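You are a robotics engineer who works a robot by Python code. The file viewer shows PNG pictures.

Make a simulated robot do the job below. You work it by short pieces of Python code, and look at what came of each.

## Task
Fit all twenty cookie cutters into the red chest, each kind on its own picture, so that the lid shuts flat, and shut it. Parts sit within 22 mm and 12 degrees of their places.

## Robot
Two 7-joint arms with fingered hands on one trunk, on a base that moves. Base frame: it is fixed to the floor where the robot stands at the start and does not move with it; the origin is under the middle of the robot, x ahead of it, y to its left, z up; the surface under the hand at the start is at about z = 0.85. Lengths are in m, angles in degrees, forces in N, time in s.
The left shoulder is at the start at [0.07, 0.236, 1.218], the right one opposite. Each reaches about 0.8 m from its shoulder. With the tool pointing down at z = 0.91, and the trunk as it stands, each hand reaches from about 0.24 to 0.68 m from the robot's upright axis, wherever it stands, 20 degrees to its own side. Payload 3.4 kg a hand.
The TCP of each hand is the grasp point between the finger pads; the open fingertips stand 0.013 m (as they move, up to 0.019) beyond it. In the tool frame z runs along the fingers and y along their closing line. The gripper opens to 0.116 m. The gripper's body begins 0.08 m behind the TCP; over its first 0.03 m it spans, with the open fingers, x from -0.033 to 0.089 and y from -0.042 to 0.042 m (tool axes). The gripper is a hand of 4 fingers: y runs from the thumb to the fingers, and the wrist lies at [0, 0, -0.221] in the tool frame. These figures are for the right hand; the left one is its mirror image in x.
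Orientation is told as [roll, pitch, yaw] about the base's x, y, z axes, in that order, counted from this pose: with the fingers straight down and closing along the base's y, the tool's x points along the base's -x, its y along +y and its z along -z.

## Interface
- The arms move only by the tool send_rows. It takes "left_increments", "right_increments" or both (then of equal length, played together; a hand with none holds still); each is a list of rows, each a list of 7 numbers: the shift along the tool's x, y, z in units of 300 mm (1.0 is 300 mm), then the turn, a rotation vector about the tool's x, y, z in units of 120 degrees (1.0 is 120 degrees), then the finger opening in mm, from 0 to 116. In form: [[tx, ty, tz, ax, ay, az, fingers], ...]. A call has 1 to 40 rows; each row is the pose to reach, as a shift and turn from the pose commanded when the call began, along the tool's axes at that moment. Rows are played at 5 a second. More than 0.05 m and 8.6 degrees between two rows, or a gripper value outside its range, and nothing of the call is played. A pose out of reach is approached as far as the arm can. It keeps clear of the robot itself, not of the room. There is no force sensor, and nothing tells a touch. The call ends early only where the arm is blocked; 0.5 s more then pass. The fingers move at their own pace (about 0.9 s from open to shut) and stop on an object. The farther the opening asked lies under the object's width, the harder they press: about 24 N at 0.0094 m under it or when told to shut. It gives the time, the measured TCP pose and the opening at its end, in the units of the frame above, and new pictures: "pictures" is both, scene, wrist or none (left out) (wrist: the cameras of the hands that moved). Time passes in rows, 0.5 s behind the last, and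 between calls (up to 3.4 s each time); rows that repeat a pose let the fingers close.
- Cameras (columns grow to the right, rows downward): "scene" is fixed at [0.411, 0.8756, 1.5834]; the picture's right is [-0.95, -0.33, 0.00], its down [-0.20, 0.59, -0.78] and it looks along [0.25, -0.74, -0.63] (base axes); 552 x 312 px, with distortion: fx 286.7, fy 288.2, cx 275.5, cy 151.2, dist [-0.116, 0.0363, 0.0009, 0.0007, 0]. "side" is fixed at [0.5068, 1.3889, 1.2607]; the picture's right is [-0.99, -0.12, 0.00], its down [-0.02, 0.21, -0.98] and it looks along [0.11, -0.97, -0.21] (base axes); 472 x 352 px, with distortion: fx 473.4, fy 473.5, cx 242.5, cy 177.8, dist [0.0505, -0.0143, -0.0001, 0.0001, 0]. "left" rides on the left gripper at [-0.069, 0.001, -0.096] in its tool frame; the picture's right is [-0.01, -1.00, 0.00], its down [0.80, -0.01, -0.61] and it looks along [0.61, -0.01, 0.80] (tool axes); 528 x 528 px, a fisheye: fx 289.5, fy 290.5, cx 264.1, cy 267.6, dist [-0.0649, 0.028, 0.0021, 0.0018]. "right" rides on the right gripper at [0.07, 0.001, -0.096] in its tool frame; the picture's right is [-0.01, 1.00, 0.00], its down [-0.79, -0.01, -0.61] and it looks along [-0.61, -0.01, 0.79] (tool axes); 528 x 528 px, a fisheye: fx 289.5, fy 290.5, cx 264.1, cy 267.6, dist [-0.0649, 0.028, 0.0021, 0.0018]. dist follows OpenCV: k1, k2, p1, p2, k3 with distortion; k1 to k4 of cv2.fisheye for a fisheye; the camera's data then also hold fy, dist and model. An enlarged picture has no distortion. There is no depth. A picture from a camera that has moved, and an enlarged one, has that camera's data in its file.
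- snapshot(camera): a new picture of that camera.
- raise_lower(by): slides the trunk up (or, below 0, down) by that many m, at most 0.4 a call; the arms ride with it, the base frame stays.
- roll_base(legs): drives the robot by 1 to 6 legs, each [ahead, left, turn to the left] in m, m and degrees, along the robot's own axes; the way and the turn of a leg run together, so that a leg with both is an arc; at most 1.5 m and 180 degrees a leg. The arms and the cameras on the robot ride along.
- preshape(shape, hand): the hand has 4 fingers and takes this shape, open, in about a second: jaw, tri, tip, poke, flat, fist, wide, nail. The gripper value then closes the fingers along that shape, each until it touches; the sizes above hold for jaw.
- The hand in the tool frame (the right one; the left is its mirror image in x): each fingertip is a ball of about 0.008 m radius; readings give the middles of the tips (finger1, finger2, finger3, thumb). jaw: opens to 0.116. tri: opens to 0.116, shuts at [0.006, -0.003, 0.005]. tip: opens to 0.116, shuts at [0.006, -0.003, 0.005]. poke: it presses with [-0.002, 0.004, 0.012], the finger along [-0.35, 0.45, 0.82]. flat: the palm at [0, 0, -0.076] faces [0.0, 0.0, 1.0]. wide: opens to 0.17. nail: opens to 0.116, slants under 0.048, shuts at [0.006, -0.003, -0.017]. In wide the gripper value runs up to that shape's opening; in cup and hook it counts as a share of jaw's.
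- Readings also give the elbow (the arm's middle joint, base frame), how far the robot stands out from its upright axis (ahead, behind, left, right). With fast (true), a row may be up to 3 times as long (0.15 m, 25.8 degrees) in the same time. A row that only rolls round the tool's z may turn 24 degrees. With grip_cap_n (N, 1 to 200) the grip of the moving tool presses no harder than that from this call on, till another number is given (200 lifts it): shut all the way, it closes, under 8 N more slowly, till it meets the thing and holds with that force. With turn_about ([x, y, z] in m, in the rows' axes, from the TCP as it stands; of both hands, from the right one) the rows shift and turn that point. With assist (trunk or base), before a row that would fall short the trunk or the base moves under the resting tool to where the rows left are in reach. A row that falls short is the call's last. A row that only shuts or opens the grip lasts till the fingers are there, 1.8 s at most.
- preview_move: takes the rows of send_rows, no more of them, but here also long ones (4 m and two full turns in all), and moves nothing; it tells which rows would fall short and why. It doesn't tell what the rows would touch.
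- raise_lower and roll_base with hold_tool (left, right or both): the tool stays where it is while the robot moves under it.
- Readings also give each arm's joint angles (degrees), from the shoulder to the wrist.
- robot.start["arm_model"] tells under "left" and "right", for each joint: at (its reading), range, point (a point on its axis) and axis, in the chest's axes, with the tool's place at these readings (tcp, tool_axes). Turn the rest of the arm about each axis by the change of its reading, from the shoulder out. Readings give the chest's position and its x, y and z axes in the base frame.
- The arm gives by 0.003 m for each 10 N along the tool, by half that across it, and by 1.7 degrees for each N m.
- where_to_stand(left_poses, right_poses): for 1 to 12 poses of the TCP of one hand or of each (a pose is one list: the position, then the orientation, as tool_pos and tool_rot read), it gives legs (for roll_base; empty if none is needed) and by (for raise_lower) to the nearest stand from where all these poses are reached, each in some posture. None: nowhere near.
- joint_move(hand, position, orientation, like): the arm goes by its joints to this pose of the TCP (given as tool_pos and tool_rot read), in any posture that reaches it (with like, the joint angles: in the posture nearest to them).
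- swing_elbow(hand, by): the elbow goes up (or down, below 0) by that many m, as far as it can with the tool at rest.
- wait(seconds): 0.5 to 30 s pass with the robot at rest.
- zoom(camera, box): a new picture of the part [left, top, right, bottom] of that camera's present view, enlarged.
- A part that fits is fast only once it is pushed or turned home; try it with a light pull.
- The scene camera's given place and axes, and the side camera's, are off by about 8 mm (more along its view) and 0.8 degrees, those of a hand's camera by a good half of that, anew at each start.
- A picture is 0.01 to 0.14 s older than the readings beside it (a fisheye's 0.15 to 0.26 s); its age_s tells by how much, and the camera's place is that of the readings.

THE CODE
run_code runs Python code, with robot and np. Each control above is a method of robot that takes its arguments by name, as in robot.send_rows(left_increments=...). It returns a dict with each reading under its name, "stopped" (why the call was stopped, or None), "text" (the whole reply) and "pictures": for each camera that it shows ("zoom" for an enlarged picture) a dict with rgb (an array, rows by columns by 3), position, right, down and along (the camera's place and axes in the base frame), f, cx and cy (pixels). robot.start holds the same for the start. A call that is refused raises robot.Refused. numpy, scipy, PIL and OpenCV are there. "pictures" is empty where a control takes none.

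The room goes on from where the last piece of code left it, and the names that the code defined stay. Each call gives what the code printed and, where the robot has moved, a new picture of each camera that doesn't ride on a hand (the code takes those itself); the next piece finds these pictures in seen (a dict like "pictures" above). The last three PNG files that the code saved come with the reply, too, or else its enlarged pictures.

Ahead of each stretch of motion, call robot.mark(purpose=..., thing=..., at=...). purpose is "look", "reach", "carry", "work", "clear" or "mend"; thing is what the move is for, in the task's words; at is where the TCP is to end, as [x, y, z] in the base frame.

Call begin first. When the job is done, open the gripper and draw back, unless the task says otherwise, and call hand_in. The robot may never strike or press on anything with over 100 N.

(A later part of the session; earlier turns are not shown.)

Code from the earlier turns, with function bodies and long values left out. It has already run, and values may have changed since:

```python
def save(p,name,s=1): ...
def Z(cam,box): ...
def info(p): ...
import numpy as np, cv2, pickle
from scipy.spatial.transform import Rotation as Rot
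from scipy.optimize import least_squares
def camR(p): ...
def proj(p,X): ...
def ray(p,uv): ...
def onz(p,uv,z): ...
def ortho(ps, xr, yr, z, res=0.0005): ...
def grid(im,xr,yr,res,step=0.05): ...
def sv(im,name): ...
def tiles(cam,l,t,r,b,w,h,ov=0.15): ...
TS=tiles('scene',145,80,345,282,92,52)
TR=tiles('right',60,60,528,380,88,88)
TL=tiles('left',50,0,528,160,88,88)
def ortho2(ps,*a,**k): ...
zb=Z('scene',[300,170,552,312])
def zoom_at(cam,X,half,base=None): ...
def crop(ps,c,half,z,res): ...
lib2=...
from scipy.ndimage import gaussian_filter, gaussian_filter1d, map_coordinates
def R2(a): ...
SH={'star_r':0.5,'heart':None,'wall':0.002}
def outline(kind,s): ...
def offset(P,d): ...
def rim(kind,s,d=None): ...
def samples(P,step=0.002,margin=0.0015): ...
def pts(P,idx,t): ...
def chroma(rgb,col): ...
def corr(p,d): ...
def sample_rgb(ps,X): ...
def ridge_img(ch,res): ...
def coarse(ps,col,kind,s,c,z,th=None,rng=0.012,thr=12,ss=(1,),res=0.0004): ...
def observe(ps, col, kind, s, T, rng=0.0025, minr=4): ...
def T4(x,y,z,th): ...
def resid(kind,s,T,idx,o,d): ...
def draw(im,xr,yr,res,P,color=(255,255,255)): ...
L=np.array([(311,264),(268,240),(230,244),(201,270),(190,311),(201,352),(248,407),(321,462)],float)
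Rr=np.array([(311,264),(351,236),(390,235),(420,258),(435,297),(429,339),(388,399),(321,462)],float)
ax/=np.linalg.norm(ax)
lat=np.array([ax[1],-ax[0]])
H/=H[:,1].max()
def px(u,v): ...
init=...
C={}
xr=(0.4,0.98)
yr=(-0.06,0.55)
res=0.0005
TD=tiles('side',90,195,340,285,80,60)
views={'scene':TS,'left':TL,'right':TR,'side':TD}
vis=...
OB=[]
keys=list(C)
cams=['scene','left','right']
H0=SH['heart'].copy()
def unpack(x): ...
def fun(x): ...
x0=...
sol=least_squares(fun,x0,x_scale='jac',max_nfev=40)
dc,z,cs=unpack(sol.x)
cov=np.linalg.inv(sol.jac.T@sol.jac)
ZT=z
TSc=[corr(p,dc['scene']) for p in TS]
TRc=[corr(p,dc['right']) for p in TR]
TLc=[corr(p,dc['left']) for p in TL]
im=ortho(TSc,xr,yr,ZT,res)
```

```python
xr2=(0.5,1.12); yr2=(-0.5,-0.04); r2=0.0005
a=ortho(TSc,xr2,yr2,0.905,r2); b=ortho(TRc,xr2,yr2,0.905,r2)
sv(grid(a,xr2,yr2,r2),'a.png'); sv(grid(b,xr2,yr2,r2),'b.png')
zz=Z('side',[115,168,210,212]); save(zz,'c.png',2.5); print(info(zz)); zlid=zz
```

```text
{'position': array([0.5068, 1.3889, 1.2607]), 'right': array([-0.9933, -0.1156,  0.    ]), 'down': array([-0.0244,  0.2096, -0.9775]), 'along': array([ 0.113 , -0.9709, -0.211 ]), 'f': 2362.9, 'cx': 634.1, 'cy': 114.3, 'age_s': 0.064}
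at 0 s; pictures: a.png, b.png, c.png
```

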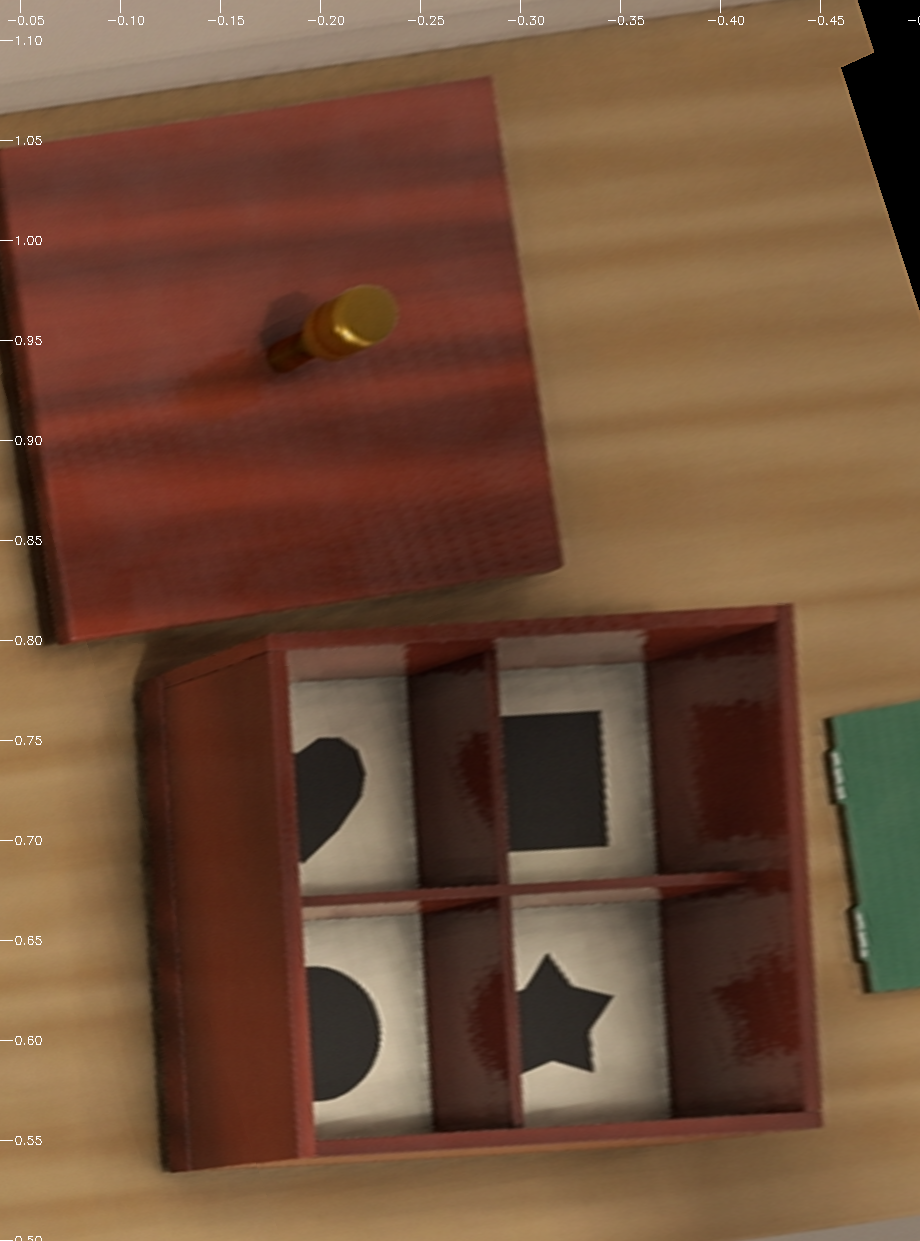

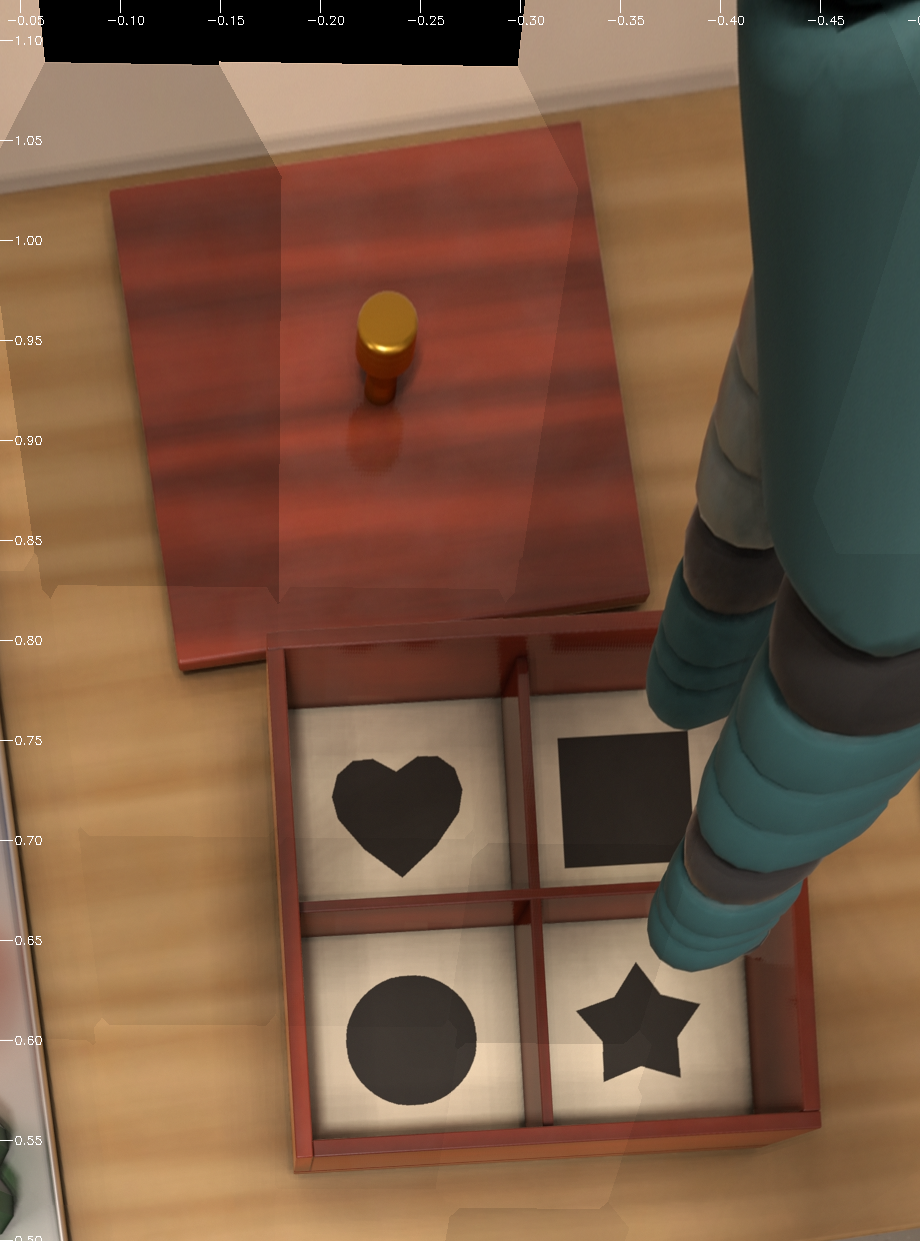

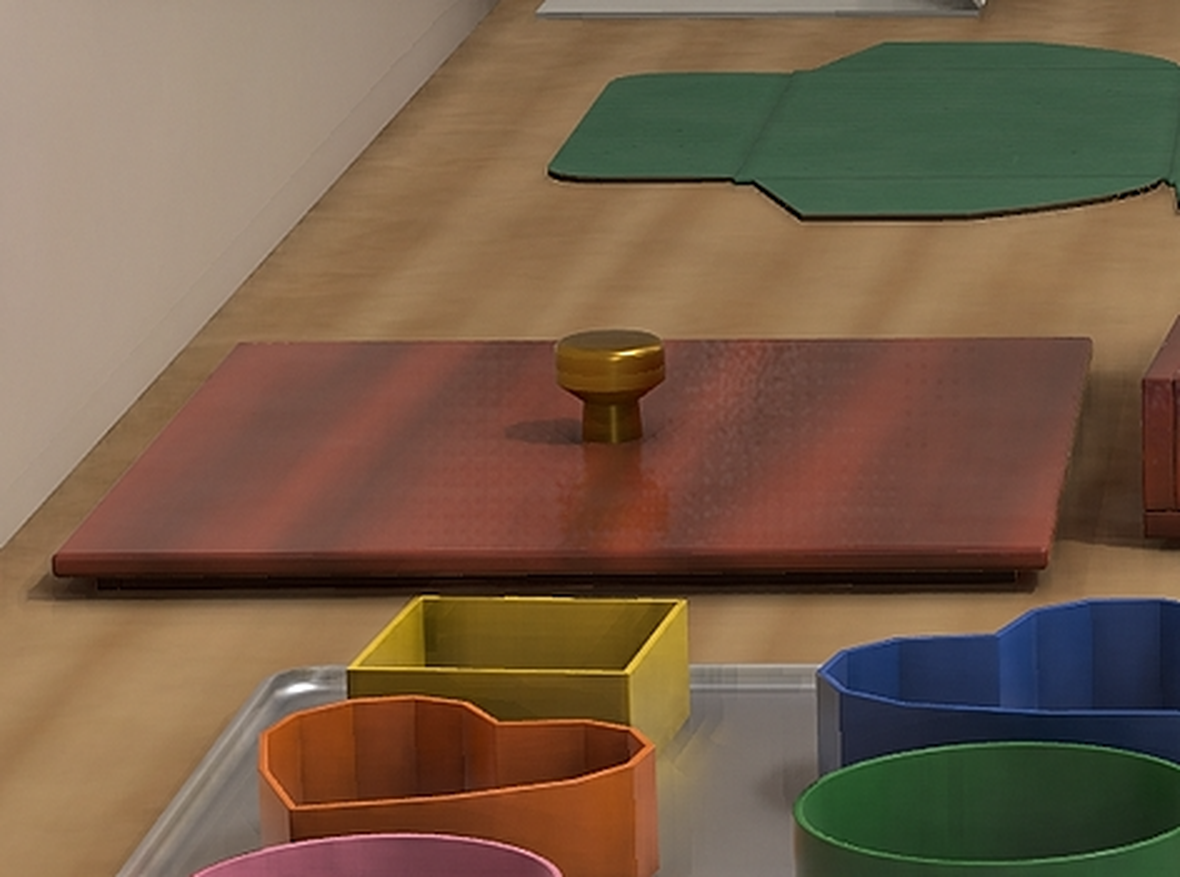

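```python
def tri(os_,Xs):
    A=np.zeros((3,3)); b=np.zeros(3)
    for o,X in zip(os_,Xs):
        d=(X-o)/np.linalg.norm(X-o); M=np.eye(3)-np.outer(d,d); A+=M; b+=M@o
    return np.linalg.solve(A,b)
def g(u,v): return np.array([1.12-v*0.0005,-0.04-u*0.0005,0.905])
oS=TSc[0]['position']; oR=TRc[0]['position']
for n,a,b in [('top FL',(269,634),(267,634)),('top NL',(297,1157),(294,1158)),('top NR',(823,1126),(821,1127)),('star pt',(548,953),(636,962)),('star R',(614,995),(700,1004)),('heart tip',(303,863),(402,877)),
  ('bottom NL',(170,1171),(296,1173)),('div cross',(502,890),(533,894)),('knob top',(367,315),(387,320)),('lid FR',(492,76),(581,122)),('lid NR',(564,567),(649,593)),('lid NL',(68,641),(179,664)),('lid FL',(2,150),(110,191))]:
    print(n,tri([oS,oR],[g(*a),g(*b)]).round(4))
# arm model
AM=robot.start['arm_model']
def fk(side,q):
    m=AM[side]; R=np.eye(3); t=np.zeros(3); ptsj=[]; axs=[]
    for i in range(7):
        a=R@np.array(m['axis'][i]); a/=np.linalg.norm(a); p=R@np.array(m['point'][i])+t
        ptsj.append(p); axs.append(a)
        Q=Rot.from_rotvec(a*np.radians(q[i]-m['at'][i])).as_matrix(); R=Q@R; t=Q@(t-p)+p
    return R@np.array(m['tcp'])+t, R@np.array(m['tool_axes']).T, np.array(ptsj), np.array(axs)
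p,R,pj,ax=fk('left',AM['left']['at']); print(p,R,np.linalg.norm(pj[3]-pj[1]),np.linalg.norm(pj[5]-pj[3]))
for q4 in (2,10,20,40):
    q=list(AM['left']['at']); q[3]=q4; pj=fk('left',q)[2]; print(q4,np.linalg.norm(pj[5]-pj[1]))
print(robot.where_to_stand(left_poses=[[0.86,0.476,0.9,0,0,0],[0.74,-0.37,0.9,0,0,0]])['text'])
print(robot.where_to_stand(left_poses=[[0.87,0.36,0.9,0,0,0],[0.74,-0.37,0.9,0,0,0],[0.485,0.41,0.9,0,0,0]])['text'])
```

```text
top FL [ 0.8026 -0.1735  0.9056]
top NL [ 0.5411 -0.187   0.9059]
top NR [ 0.5566 -0.45    0.9057]
star pt [ 0.6557 -0.3759  0.8697]
star R [ 0.6335 -0.4117  0.8689]
heart tip [ 0.703  -0.2474  0.8693]
bottom NL [ 0.542  -0.1893  0.8611]
div cross [ 0.6795 -0.3106  0.8936]
knob top [ 0.9681 -0.2344  0.8986]
lid FR [ 1.1164 -0.3454  0.8703]
lid NR [ 0.858  -0.3827  0.8705]
lid NL [ 0.8204 -0.1246  0.8688]
lid FL [ 1.0771 -0.0871  0.871 ]
[ 0.4068  0.2326 -0.0366] [[-1.0e+00  1.0e-04  4.7e-03]
 [ 1.0e-04  1.0e+00  3.0e-04]
 [-4.7e-03  3.0e-04 -1.0e+00]] 0.27505303125033903 0.3048608043025538
2 0.5779838616585314
10 0.5798728632050693
20 0.5782720853656156
40 0.561948842639876
legs: None
by: None
legs: None
by: None
at 0 s; pictures: scene, side
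```

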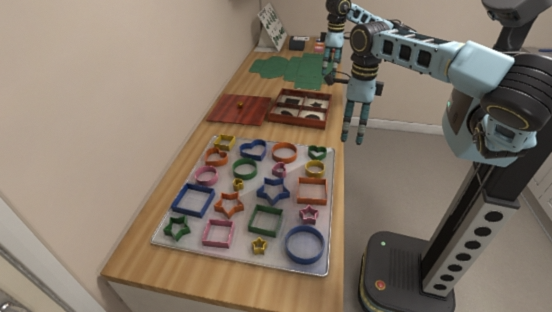

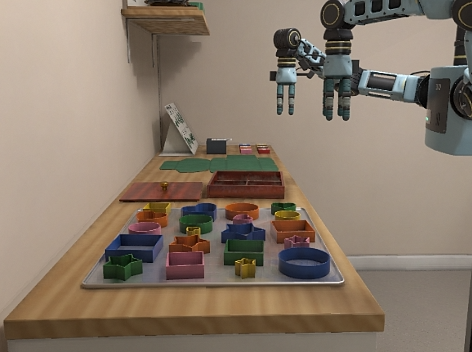

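```python
nrm=np.array([np.cos(np.radians(8.2)),np.sin(np.radians(8.2))]); tan=np.array([-nrm[1],nrm[0]])
# counter edge from corrected views
xr3=(0.3,0.6); yr3=(-0.5,0.6); r3=0.0007
sv(np.vstack([grid(ortho(T,xr3,yr3,0.859,r3),xr3,yr3,r3) for T in (TSc+[corr(zb,dc['scene'])],TLc,TRc)]),'a.png')
for P in ([[0.885,0.25,0.9,0,0,0]],[[0.968,-0.234,0.9,0,0,0]],[[0.77,0.17,0.9,0,0,0],[0.61,-0.25,0.9,0,0,0]],[[0.885,0.25,0.9,0,0,0],[0.61,-0.25,0.9,0,0,0]]):
    print(P,robot.where_to_stand(left_poses=P)['text'])
print(robot.where_to_stand(right_poses=[[0.968,-0.234,0.9,0,0,0]])['text'])
```

```text
[[0.885, 0.25, 0.9, 0, 0, 0]] legs: [[0.15, 0.0, 0.0], [0.0, 0.0, -60.0]]
by: -0.1
[[0.968, -0.234, 0.9, 0, 0, 0]] legs: None
by: None
[[0.77, 0.17, 0.9, 0, 0, 0], [0.61, -0.25, 0.9, 0, 0, 0]] legs: [[0.15, -0.075, 0.0], [0.0, 0.0, -30.0]]
by: 0.0
[[0.885, 0.25, 0.9, 0, 0, 0], [0.61, -0.25, 0.9, 0, 0, 0]] legs: [[0.15, 0.0, 0.0], [0.0, 0.0, -60.0]]
by: -0.1
legs: None
by: None
at 0 s; pictures: scene, side, a.png
```

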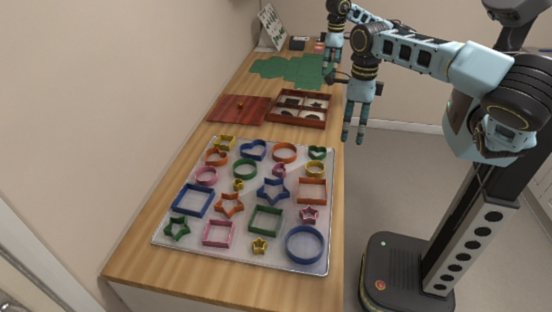

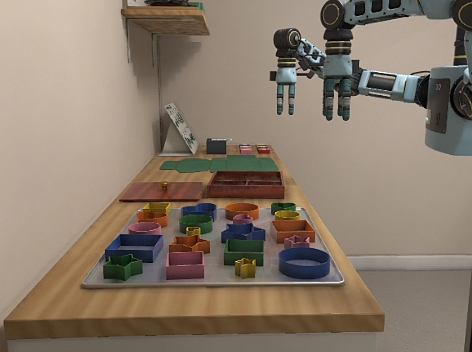

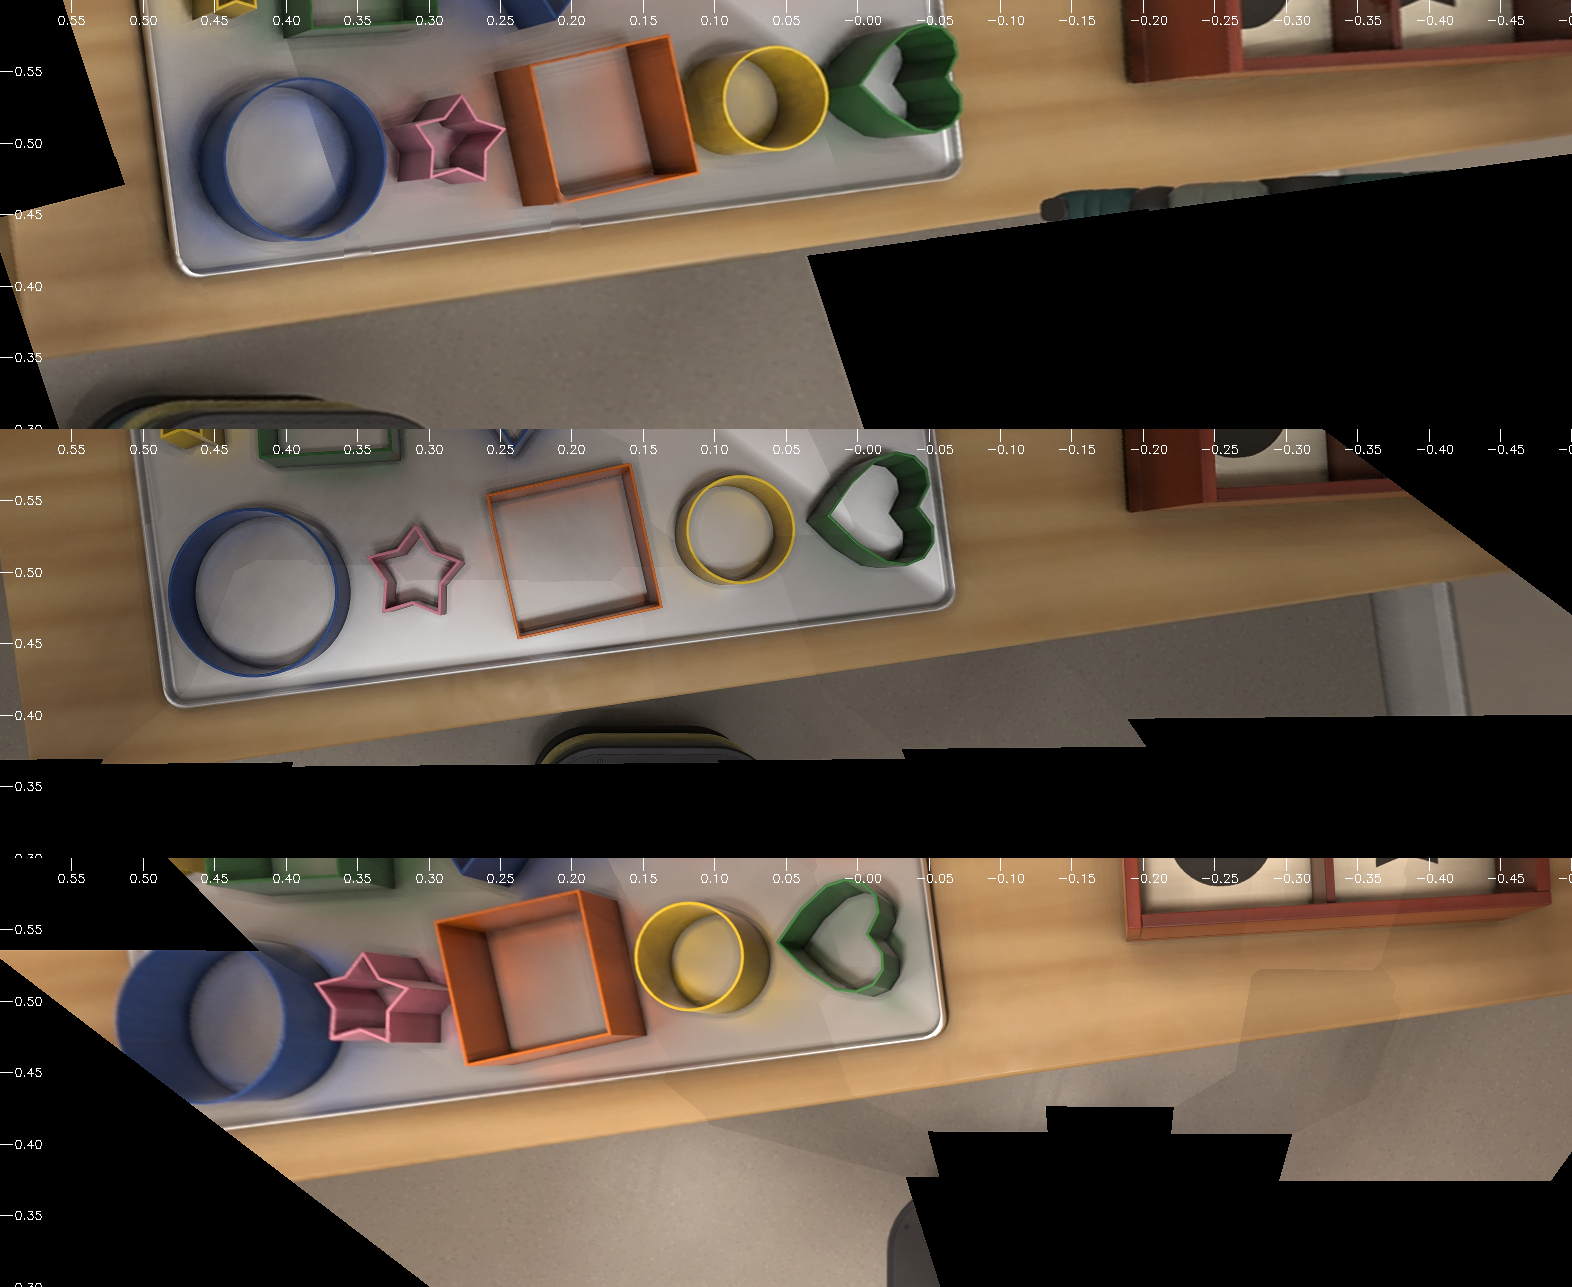

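```python
E0=np.array([0.433,0.0]); nrm=np.array([np.cos(np.radians(8.3)),np.sin(np.radians(8.3))]); tan=np.array([-nrm[1],nrm[0]])
CH=dict(c=np.array([0.6797,-0.3118]),th=3.2,top=0.9057,floor=0.869)
def comp(kind):
    o={'heart':(1,1),'square':(1,-1),'circle':(-1,1),'star':(-1,-1)}[kind]; return CH['c']+R2(CH['th'])@(np.array(o)*0.063)
R0=np.array([[-1,0,0],[0,1,0],[0,0,-1.]])
def Rof(rpy): return Rot.from_euler('xyz',rpy,degrees=True).as_matrix()@R0
RG=np.array(AM['left']['range'])
def ik(p,R,q0,w=0.0005):
    def f(q):
        a,B,_,_=fk('left',q); return np.r_[(a-p)*100,Rot.from_matrix(B@R.T).as_rotvec()*30,(q-q0)*w]
    s=least_squares(f,np.clip(q0,RG[:,0]+3,RG[:,1]-3),bounds=(RG[:,0]+2,RG[:,1]-2),max_nfev=60)
    return s.x,np.linalg.norm(s.fun[:3])*10
def tochest(st,p,R):
    Rz=Rot.from_euler('z',st[2],degrees=True).as_matrix()
    return Rz.T@(np.asarray(p)-[st[0],st[1],st[3]])-[0.0045,0,0],Rz.T@R
def stance(u,v,hrel,z): xy=E0+u*nrm+v*tan; return (xy[0],xy[1],8.3+hrel,z)
def shoulder(st): return np.r_[np.array(st[:2])+R2(st[2])@[0.071,0.236],st[3]]
tg={k:(c['x'],c['y']) for k,c in C.items()}; tg.update({('comp',k):comp(k) for k in ('heart','square','circle','star')})
for st in (stance(-0.26,0.10,-75,1.15),stance(-0.26,0.055,-75,1.15)):
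    sh=shoulder(st); print(np.round(st,3),sh.round(3))
    for k,xy in tg.items():
        w=np.r_[xy,0.89+0.221]; d=w-sh; az=np.degrees(np.arctan2(d[1],d[0]))-st[2]
        q0=np.array([60,max(20,min(az+20,75)),60,50,-60,90,0.]) if az<80 else np.array([-20,70,20,50,-60,90,0.])
        print(k,'d %.3f az %.0f'%(np.linalg.norm(d),az))
```

```text
[ 1.61e-01  6.10e-02 -6.67e+01  1.15e+00] [0.406 0.09  1.15 ]
('green', 'star') d 0.597 az 107
('blue', 'square') d 0.540 az 97
('pink', 'circle') d 0.507 az 85
('orange', 'heart') d 0.504 az 74
('yellow', 'square') d 0.508 az 62
('pink', 'square') d 0.490 az 115
('orange', 'star') d 0.429 az 103
('yellow', 'heart') d 0.394 az 91
('green', 'circle') d 0.374 az 79
('blue', 'heart') d 0.368 az 63
('yellow', 'star') d 0.418 az 128
('green', 'square') d 0.349 az 119
('blue', 'star') d 0.277 az 100
('pink', 'heart') d 0.252 az 78
('orange', 'circle') d 0.262 az 55
('blue', 'circle') d 0.331 az 143
('pink', 'star') d 0.237 az 134
('orange', 'square') d 0.159 az 113
('yellow', 'circle') d 0.126 az 69
('green', 'heart') d 0.162 az 34
('comp', 'heart') d 0.474 az 22
('comp', 'square') d 0.574 az 13
('comp', 'circle') d 0.402 az 8
('comp', 'star') d 0.516 az 1
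[ 1.68e-01  1.70e-02 -6.67e+01  1.15e+00] [0.413 0.045 1.15 ]
('green', 'star') d 0.622 az 111
('blue', 'square') d 0.559 az 101
('pink', 'circle') d 0.517 az 90
('orange', 'heart') d 0.506 az 79
('yellow', 'square') d 0.500 az 67
('pink', 'square') d 0.519 az 119
('orange', 'star') d 0.451 az 108
('yellow', 'heart') d 0.409 az 97
('green', 'circle') d 0.380 az 86
('blue', 'heart') d 0.361 az 70
('yellow', 'star') d 0.454 az 132
('green', 'square') d 0.381 az 124
('blue', 'star') d 0.299 az 108
('pink', 'heart') d 0.259 az 89
('orange', 'circle') d 0.251 az 65
('blue', 'circle') d 0.373 az 145
('pink', 'star') d 0.276 az 139
('orange', 'square') d 0.189 az 124
('yellow', 'circle') d 0.130 az 90
('green', 'heart') d 0.138 az 49
('comp', 'heart') d 0.439 az 25
('comp', 'square') d 0.535 az 15
('comp', 'circle') d 0.361 az 11
('comp', 'star') d 0.473 az 3
at 0 s; pictures: none, as the robot has not moved
```

```python
lib3=r'''
def prof(n,ramp=3.0):
    # smooth 0..1 over n rows, as a function of time in rows
    ramp=min(ramp,n/2); tt=np.linspace(0,n,1001); v=np.ones_like(tt)
    v=np.where(tt<ramp,0.5-0.5*np.cos(np.pi*tt/ramp),v); v=np.where(tt>n-ramp,0.5-0.5*np.cos(np.pi*(n-tt)/ramp),v)
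    s=np.cumsum(v); s=(s-s[0])/(s[-1]-s[0]); return lambda t: np.interp(t,tt,s)
def rpy_of(R): return Rot.from_matrix(R@R0.T).as_euler('xyz',degrees=True)
def pose_of(r): return np.array(r['left_tool_pos'],float),Rof(r['left_tool_rot'])
def rows_of(P,Rs,G):
    p0,Rc=S['p'],S['R']; rows=[]
    for p,R,g_ in zip(P,Rs,G):
        rows.append([*(Rc.T@(p-p0)/0.3),*(Rot.from_matrix(Rc.T@R).as_rotvec()/np.radians(120)),float(g_)])
    return [[float(v) for v in r] for r in rows]
def play(P,Rs,G,**kw):
    rows=rows_of(P,Rs,G)
    r=robot.send_rows(left_increments=rows,**kw); S['r']=r
    S['p'],S['R'],S['g']=np.array(P[-1]),np.array(Rs[-1]),G[-1]
    report(r); return r
def report(r):
    p,R=pose_of(r); e=Rot.from_matrix(R@S['R'].T).as_rotvec()
    print('t %.1f stopped=%s pos %s rot %s gap %.1f | err mm %s deg %s | q %s elbow z %.3f chest z %.3f'%(r['time_s'],r['stopped'],p.round(4),r['left_tool_rot'],r['left_finger_gap']*1000,((p-S['p'])*1000).round(1),np.degrees(e).round(2),np.round(r['left_joint angles']).astype(int),r['left_elbow'][2],r['chest position'][2]))
    if r['stopped']: print(r['text'])
def arch(p1,R1,g1=None,ztop=None,dyaw=None,bulge=0.0,up_clear=0.0,vmax=0.043,wmax=7.8,vz=0.022,g_from=0.15):
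    # lift to ztop, go across, sink to p1: three overlapping smooth strokes. dyaw: signed turn about z if over 180
    p0,Ra,g0=S['p'],S['R'],S['g']; p1=np.array(p1,float); g1=g0 if g1 is None else g1
    ztop=max(p0[2],p1[2]) if ztop is None else ztop
    up=ztop-p0[2]; dn=ztop-p1[2]; d=p1[:2]-p0[:2]; L=np.linalg.norm(d)
    rv=Rot.from_matrix(R1@Ra.T).as_rotvec()
    if dyaw is not None and np.sign(dyaw)!=np.sign(rv[2]): rv=rv*(1-2*np.pi/np.linalg.norm(rv))
    nu=abs(up)/vz+2.0 if abs(up)>1e-4 else 0; nd=abs(dn)/vz+2.5 if abs(dn)>1e-4 else 0
    Lb=L*(1+2.6*(bulge/max(L,1e-3))**2)
    nt=max(Lb/vmax,np.degrees(np.linalg.norm(rv))/wmax,0.5)+3.5
    fu=prof(nu,2.0) if nu else (lambda t:1.0); ft=prof(nt,3.5); fd=prof(nd,2.5) if nd else (lambda t:1.0)
    t1=0.0
    if nu and up_clear>0:
        tt=np.linspace(0,nu,200); t1=tt[np.argmax(fu(tt)*up>=min(up_clear,up*0.999))]
    t2=max(t1+nt-(nd*0.8 if nd else 0),nu*0.8); Tt=max(t2+nd,t1+nt,nu); n=int(np.ceil(Tt)); nb=np.array([-d[1],d[0]])/max(L,1e-9)
    P=[];Rs=[];G=[]
    for k in range(1,n+1):
        t=k*Tt/n; s=ft(t-t1)
        xy=p0[:2]+d*s+nb*bulge*4*s*(1-s); z=p0[2]+up*fu(t)-dn*fd(t-t2)
        P.append(np.r_[xy,z]); Rs.append(Rot.from_rotvec(rv*s).as_matrix()@Ra); G.append(g0+(g1-g0)*np.clip((s-g_from)/(0.85-g_from),0,1))
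    P[-1]=p1; Rs[-1]=R1; G[-1]=g1
    st=np.linalg.norm(np.diff(np.vstack([p0,P]),axis=0),axis=1).max()
    if st>0.0495: return arch(p1,R1,g1,ztop,dyaw,bulge,up_clear,vmax*0.95,wmax,vz*0.97,g_from)
    return P,Rs,G
def descend(p1,R1,n,g1=None,lat=0.35):
    # the sideways part is done in the first share (lat) of the way; slow at the end
    p0,Ra,g0=S['p'],S['R'],S['g']; p1=np.array(p1,float); g1=g0 if g1 is None else g1
    rv=Rot.from_matrix(R1@Ra.T).as_rotvec(); P=[];Rs=[];G=[]
    for k in range(1,n+1):
        t=k/n; s=0.5-0.5*np.cos(np.pi*t); a=0.5-0.5*np.cos(np.pi*min(1,t/lat))
        P.append(np.r_[p0[:2]+(p1-p0)[:2]*a,p0[2]+(p1[2]-p0[2])*s]); Rs.append(Rot.from_rotvec(rv*a).as_matrix()@Ra); G.append(g0+(g1-g0)*a)
    return P,Rs,G
def plus(path,gs):
    P,Rs,G=path; return P+[P[-1]]*len(gs),Rs+[Rs[-1]]*len(gs),G+list(gs)
def preview(path): 
    r=robot.preview_move(left_increments=rows_of(*path)); print(len(path[0]),'rows:',r['text'][:600]); return r
def twist_leg(cur,goal):
    d=R2(-cur[2])@(np.array(goal[:2])-cur[:2]); th=np.radians(goal[2]-cur[2])
    V=np.eye(2) if abs(th)<1e-6 else np.array([[np.sin(th),-(1-np.cos(th))],[1-np.cos(th),np.sin(th)]])/th
    a=np.linalg.solve(V,d); return [float(a[0]),float(a[1]),float(np.degrees(th))]
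def stand(us,vs,hrel):
    h=8.3+hrel; xy=E0+us*nrm+vs*tan-R2(h)@[0.071,0.236]; return np.array([xy[0],xy[1],h])
'''
open('lib3.py','w').write(lib3); exec(lib3)
S={}
st0=(0,0,0,1.2177)
pt,Rt=tochest(st0,[0.4855,0.4085,0.985],Rof([0,0,0]))
for q0 in ([90,60,70,75,-90,90,-60],[70,60,60,75,-60,100,-60],[90,60,70,75,90,90,-60],[100,60,70,75,-90,80,-60]):
    q,e=ik(pt,Rt,np.array(q0,float)); print(q.round(0),round(e,2),(fk('left',q)[2][3]+[0,0,1.2177]).round(3))
print(robot.start['text'])
```

```text
[  39.   53.  -20.   90. -121.  113.  -77.] 0.0 [0.198 0.448 1.101]
[  40.   54.  -21.   90. -120.  112.  -77.] 0.0 [0.197 0.45  1.104]
[  67.  -20.   64.   90.  112.  107. -151.] 0.0 [0.317 0.164 1.128]
[  40.   54.  -22.   90. -118.  112.  -76.] 0.01 [0.196 0.452 1.107]
time_s: 0.0
left_tool_pos: [0.414, 0.2332, 1.1791]
left_tool_rot: [-0.1, 0.1, 0.0]
left_finger_gap: 0.1159
left_shape: jaw
left_fingertips: [[-0.0191, 0.0659, 0.0049], [0.0191, 0.0658, 0.0046], [0.0185, -0.0663, 0.0048], [-0.019, -0.0657, 0.0052]]
left_joint angles: [-21.3, 135.2, 40.0, 108.1, -47.7, 86.0, -49.2]
left_elbow: [0.1649, 0.4166, 1.4048]
right_tool_pos: [0.5405, -0.1797, 1.1603]
right_tool_rot: [0.0, -0.1, 0.0]
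right_finger_gap: 0.1159
right_shape: jaw
right_fingertips: [[0.0182, 0.0668, 0.0052], [-0.0185, 0.0667, 0.0065], [-0.0192, -0.0665, 0.0053], [0.0196, -0.0662, 0.0046]]
right_joint angles: [95.6, 29.9, -67.8, 73.3, -92.7, 115.3, 133.7]
right_elbow: [0.3184, -0.3483, 1.2549]
trunk travel left (down, up): [-0.725, 0.215]
robot x, y, heading: [0.0008, 0.0001, -0.1]
stands out: [0.591, 0.263, 0.494, 0.424]
chest position: [0.0045, 0.001, 1.2177]
chest axes: [[1.0, 0.0, -0.0028], [0.0, 1.0, -0.0003], [0.0028, 0.0003, 1.0]]
at 0 s; pictures: none, as the robot has not moved
```

```python
def ik_sw(p,R,sw,q0):
    # sw: elbow swivel, 0 = straight down, 90 = out to the left, level
    sh=np.array(AM['left']['point'][1]); w=p-R[:,2]*0.221; a=(w-sh)/np.linalg.norm(w-sh)
    dn=np.array([0,0,-1.]); dn=dn-a*(dn@a); dn/=np.linalg.norm(dn); lf=np.cross(a,dn)
    e=np.cos(np.radians(sw))*dn+np.sin(np.radians(sw))*lf; nn=np.cross(a,e)
    def f(q):
        x,B,pj,_=fk('left',q); v=pj[3]-sh; v=v-a*(v@a)
        return np.r_[(x-p)*100,Rot.from_matrix(B@R.T).as_rotvec()*30,np.arctan2(v@nn,v@e)*10]
    s=least_squares(f,q0,max_nfev=80); return s.x,np.linalg.norm(s.fun)
for sw in (45,60,75,90,105):
    q,e=ik_sw(pt,Rt,sw,np.array([60,55,-50,90,-100,100,-75.])); print(sw,q.round(0),round(e,2))
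N1=stand(-0.14,0.03,-40); F1=stand(-0.015,0.06,-75); F0=stand(-0.015,0.19,-75)
print(N1,F1,F0)
for nm,st,ks in (('N1',N1,[('comp','star'),('comp','heart'),('green','heart'),('pink','star'),('blue','circle'),('yellow','star')]),('F1',F1,[('comp','square'),('blue','heart'),('blue','square'),('blue','star'),('orange','star')])):
    for k in ks:
        a,B=tochest((*st,1.2177),np.r_[tg[k],0.89],Rof([0,0,30]))
        out=[]
        for sw in (20,45,70,90):
            d=a-AM['left']['point'][1]; az=np.degrees(np.arctan2(d[1],d[0]))
            q,e=ik_sw(a,B,sw,np.array([50 if az<40 else -10,min(60,max(az,0)+25),-40 if az<40 else 30,70,-100,100,-20.])); out.append(str(q.round(0).astype(int).tolist())+('' if e<0.1 else '!'))
        print(nm,k,*out)
```

```text
45 [  37.   47.  -13.   90. -127.  117.  -80.] 0.0
60 [  43.   58.  -28.   90. -114.  109.  -75.] 0.0
75 [  58.   66.  -51.   90. -102.   99.  -71.] 0.0
90 [ 87.  70. -88.  90. -91.  89. -70.] 0.0
105 [ 116.   67. -126.   90.  -80.   79.  -71.] 0.0
[  0.10571681  -0.15400703 -31.7       ] [ 1.64658664e-01  2.90671588e-02 -6.67000000e+01] [  0.14589236   0.15770551 -66.7       ]
N1 ('comp', 'star') [47, -2, -29, 64, -160, 107, 0] [56, 9, -50, 64, -135, 100, 11] [68, 15, -74, 64, -113, 90, 18] [80, 16, -94, 64, -96, 80, 20]
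N1 ('comp', 'heart') [47, 12, -16, 61, -160, 105, -21] [54, 24, -39, 61, -136, 99, -10] [65, 32, -66, 61, -113, 89, -4] [78, 34, -89, 61, -96, 80, -1]
N1 ('green', 'heart') [-15, 13, 26, 136, -157, 125, -37] [-26, 35, 23, 136, -135, 113, -16] [-41, 57, 27, 136, -120, 95, -2] [112, 107, -134, 136, -111, 79, 5]
N1 ('pink', 'star') [-17, 16, 81, 111, -157, 122, -97] [-39, 21, 75, 111, -134, 111, -79] [-61, 27, 71, 111, -115, 95, -67] [-80, 33, 70, 111, -103, 80, -62]
N1 ('blue', 'circle') [-20, 29, 91, 87, -158, 115, -110] [-41, 30, 84, 87, -134, 106, -95] [-62, 33, 77, 87, -114, 93, -86] [-79, 37, 73, 87, -99, 80, -82]
N1 ('yellow', 'star') [-9, 57, 77, 45, -160, 99, -108] [-27, 59, 69, 45, -136, 94, -100] [-46, 64, 63, 45, -113, 87, -95] [-63, 67, 60, 45, -94, 80, -93]
F1 ('comp', 'square') [54, 20, -10, 45, -160, 99, -1] [58, 29, -34, 45, -136, 94, 7] [67, 36, -62, 45, -113, 87, 12] [77, 38, -86, 45, -94, 80, 14]
F1 ('blue', 'heart') [-11, 21, 62, 111, -157, 122, -43] [-31, 32, 58, 111, -134, 111, -25] [-54, 43, 59, 110, -115, 95, -14] [-77, 51, 65, 110, -103, 80, -8]
F1 ('blue', 'square') [-29, 55, 101, 39, -160, 96, -87] [-44, 55, 89, 39, -136, 92, -81] [-59, 56, 78, 39, -112, 86, -76] [-71, 58, 70, 39, -94, 80, -75]
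F1 ('blue', 'star') [-19, -2, 98, 127, -157, 125, -78] [-42, -3, 87, 127, -134, 113, -58] [-65, 0, 77, 127, -118, 95, -45] [-83, 5, 71, 127, -107, 80, -38]
F1 ('orange', 'star') [-25, 25, 102, 88, -158, 115, -85] [-45, 23, 93, 88, -134, 106, -71] [-64, 23, 83, 88, -114, 93, -62] [-80, 26, 76, 88, -99, 80, -58]
at 0 s; pictures: none, as the robot has not moved
```

```python
c=C['blue','circle']
robot.mark(purpose='reach',thing='blue round cookie cutter',at=[c['x'],c['y'],0.888])
r=robot.joint_move(hand='left',position=[c['x'],c['y'],0.975],orientation=[0,0,0],like=[45,59,-32,90,-112,107,-74])
S.update(p=np.array([c['x'],c['y'],0.975]),R=Rof([0,0,0]),g=116,r=r); report(r); print(r['text'])
pl=robot.snapshot(camera='left')['pictures']['left']; print(info(pl)); save(pl,'a.png',2)
```

```text
t 3.2 stopped=None pos [0.4849 0.4081 0.9737] rot [-0.2, 0.0, 0.1] gap 115.9 | err mm [-0.6 -0.4 -1.3] deg [-0.2 -0.   0.1] | q [  44   60  -32   91 -112  105  -73] elbow z 1.127 chest z 1.218
time_s: 3.2
left_tool_pos: [0.4849, 0.4081, 0.9737]
left_tool_rot: [-0.2, 0.0, 0.1]
left_finger_gap: 0.1159
left_shape: jaw
left_fingertips: [[-0.0191, 0.0659, 0.0049], [0.0191, 0.0658, 0.0046], [0.0185, -0.0663, 0.0048], [-0.019, -0.0657, 0.0052]]
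left_joint angles: [44.1, 60.3, -31.9, 90.8, -111.5, 105.3, -73.4]
left_elbow: [0.1912, 0.4644, 1.1274]
right_tool_pos: [0.5395, -0.1791, 1.16]
right_tool_rot: [-0.1, 0.0, 0.0]
right_finger_gap: 0.1159
right_shape: jaw
right_fingertips: [[0.0182, 0.0668, 0.0052], [-0.0185, 0.0667, 0.0065], [-0.0192, -0.0665, 0.0053], [0.0196, -0.0662, 0.0046]]
right_joint angles: [95.7, 29.9, -67.7, 73.2, -92.6, 115.4, 133.7]
right_elbow: [0.318, -0.3493, 1.2525]
trunk travel left (down, up): [-0.725, 0.215]
robot x, y, heading: [0.0008, 0.0001, -0.1]
stands out: [0.591, 0.263, 0.537, 0.423]
chest position: [0.0033, 0.0011, 1.218]
chest axes: [[1.0, 0.0, -0.003], [0.0, 1.0, -0.0008], [0.003, 0.0008, 1.0]]
{'position': array([0.5548, 0.4082, 1.0707]), 'right': array([ 0.0108, -0.9999,  0.0016]), 'down': array([-0.7949, -0.0077,  0.6068]), 'along': array([-0.6068, -0.0078, -0.7949]), 'f': 289.5, 'cx': 264.1, 'cy': 267.6, 'fy': 290.5, 'dist': array([-0.0649,  0.028 ,  0.0021,  0.0018]), 'model': 'fisheye', 'age_s': 0.254}
at 3 s; pictures: scene, side, a.png
```

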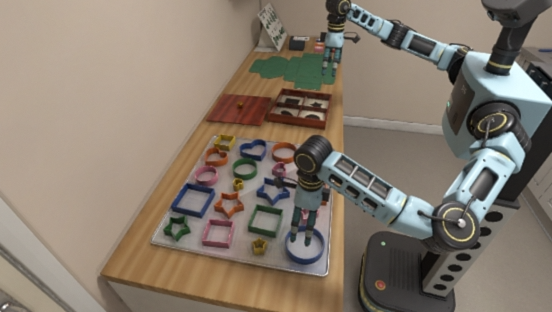

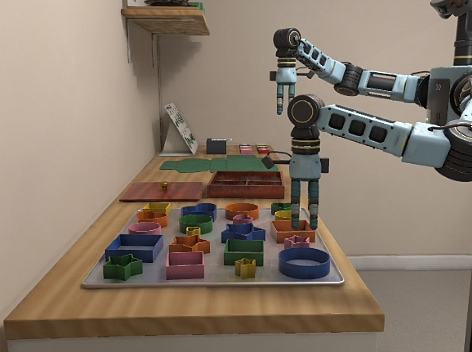

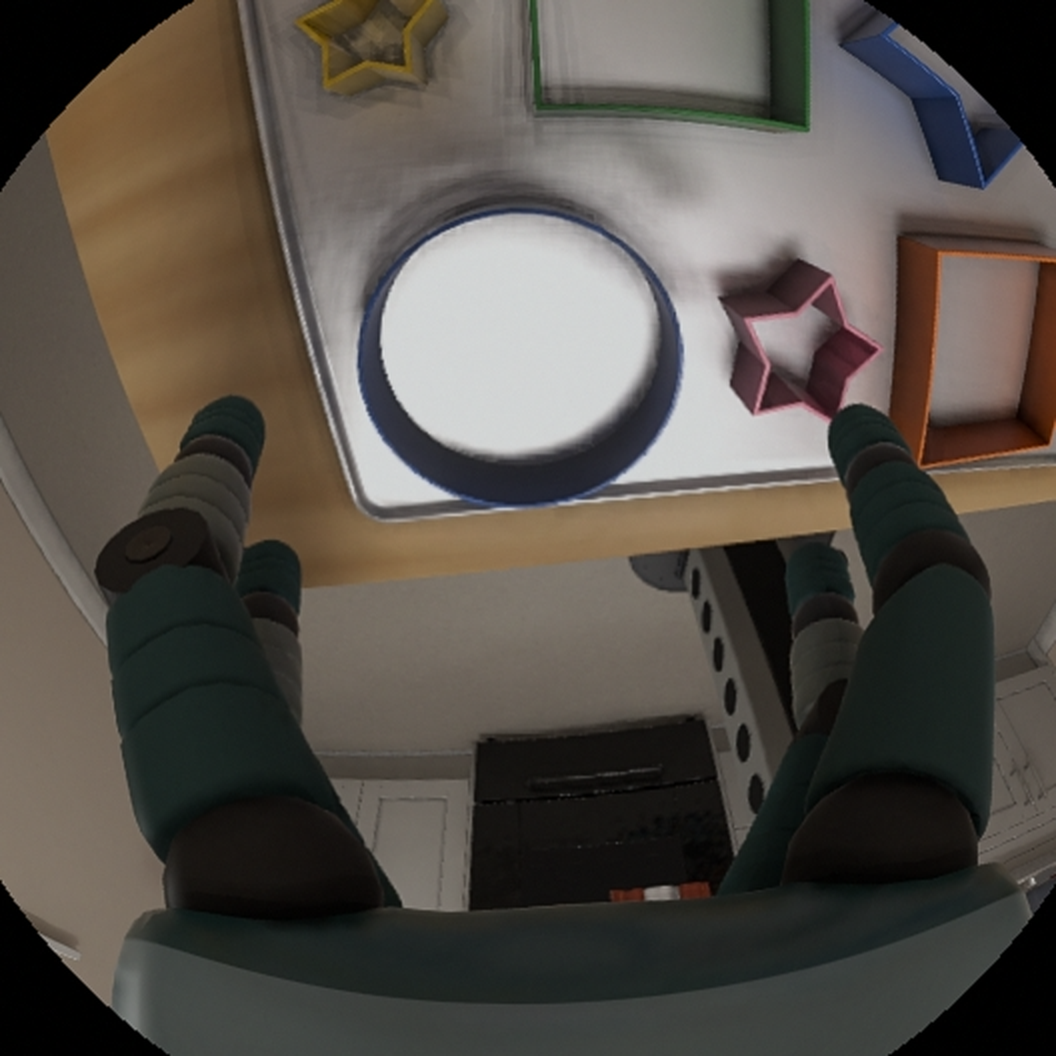

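```python
def handview(Xs=None,size=130,cam='left'):
    # tiles of the hand camera that cover the 3D points Xs (or the upper middle of its picture)
    p=robot.snapshot(camera=cam)['pictures'][cam]
    if Xs is None: l,t,r_,b=60,10,470,330
    else:
        uv=proj(corr(p,dc[cam]),np.asarray(Xs)); l,t=np.clip(uv.min(0)-12,0,527); r_,b=np.clip(uv.max(0)+12,0,527)
        if r_-l<size: l=np.clip((l+r_-size)/2,0,528-size); r_=l+size
        if b-t<size: t=np.clip((t+b-size)/2,0,528-size); b=t+size
    ts=tiles(cam,int(l),int(t),int(r_),int(b),size,size,ov=0.12)
    return ts+[p]
V1=handview(None,110)
TLf=tiles('left',70,180,460,330,88,88)
Vc=[corr(p,dc['left']) for p in V1]
xr4=(0.4,0.66); yr4=(0.15,0.53); r4=0.0003
im=ortho(Vc[:-1],xr4,yr4,ZT,r4)
for (col,kind),c in C.items(): draw(im,xr4,yr4,r4,rim(kind,c['s'])@R2(c['th']).T+[c['x'],c['y']])
sv(im,'a.png')
# fingertips
def tipcircles(p,Tp,Tr,tips,rad=0.008):
    out=[]
    for t in tips:
        X=Tp+Tr@np.array(t); d=X-p['position']; D=np.linalg.norm(d); d/=D
        a=np.cross(d,[0.3,0.5,0.1]); a/=np.linalg.norm(a); b=np.cross(d,a); an=np.linspace(0,2*np.pi,60)
        out.append(proj(p,X-d*rad**2/D+rad*np.sqrt(1-(rad/D)**2)*(np.outer(np.cos(an),a)+np.outer(np.sin(an),b))))
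    return out
Tp,Tr=pose_of(S['r'])
ims=[]
for box in ([70,185,170,285],[370,185,470,285]):
    z_=Z('left',box); im=np.ascontiguousarray(z_['rgb']).copy()
    for q_,colr in ((z_,(255,0,0)),(corr(z_,dc['left']),(255,255,255))):
        for cc in tipcircles(q_,Tp,Tr,[[-.019,.066,.005],[.019,.066,.005],[.019,-.066,.005],[-.019,-.066,.005]]):
            cv2.polylines(im,[np.round(cc*16).astype(np.int32)],True,colr,1,cv2.LINE_AA,4)
    ims.append(im)
sv(np.hstack(ims),'b.png')
zz=Z('side',[270,140,350,240]); save(zz,'c.png',2)
```

```text
at 3 s; pictures: a.png, b.png, c.png
```

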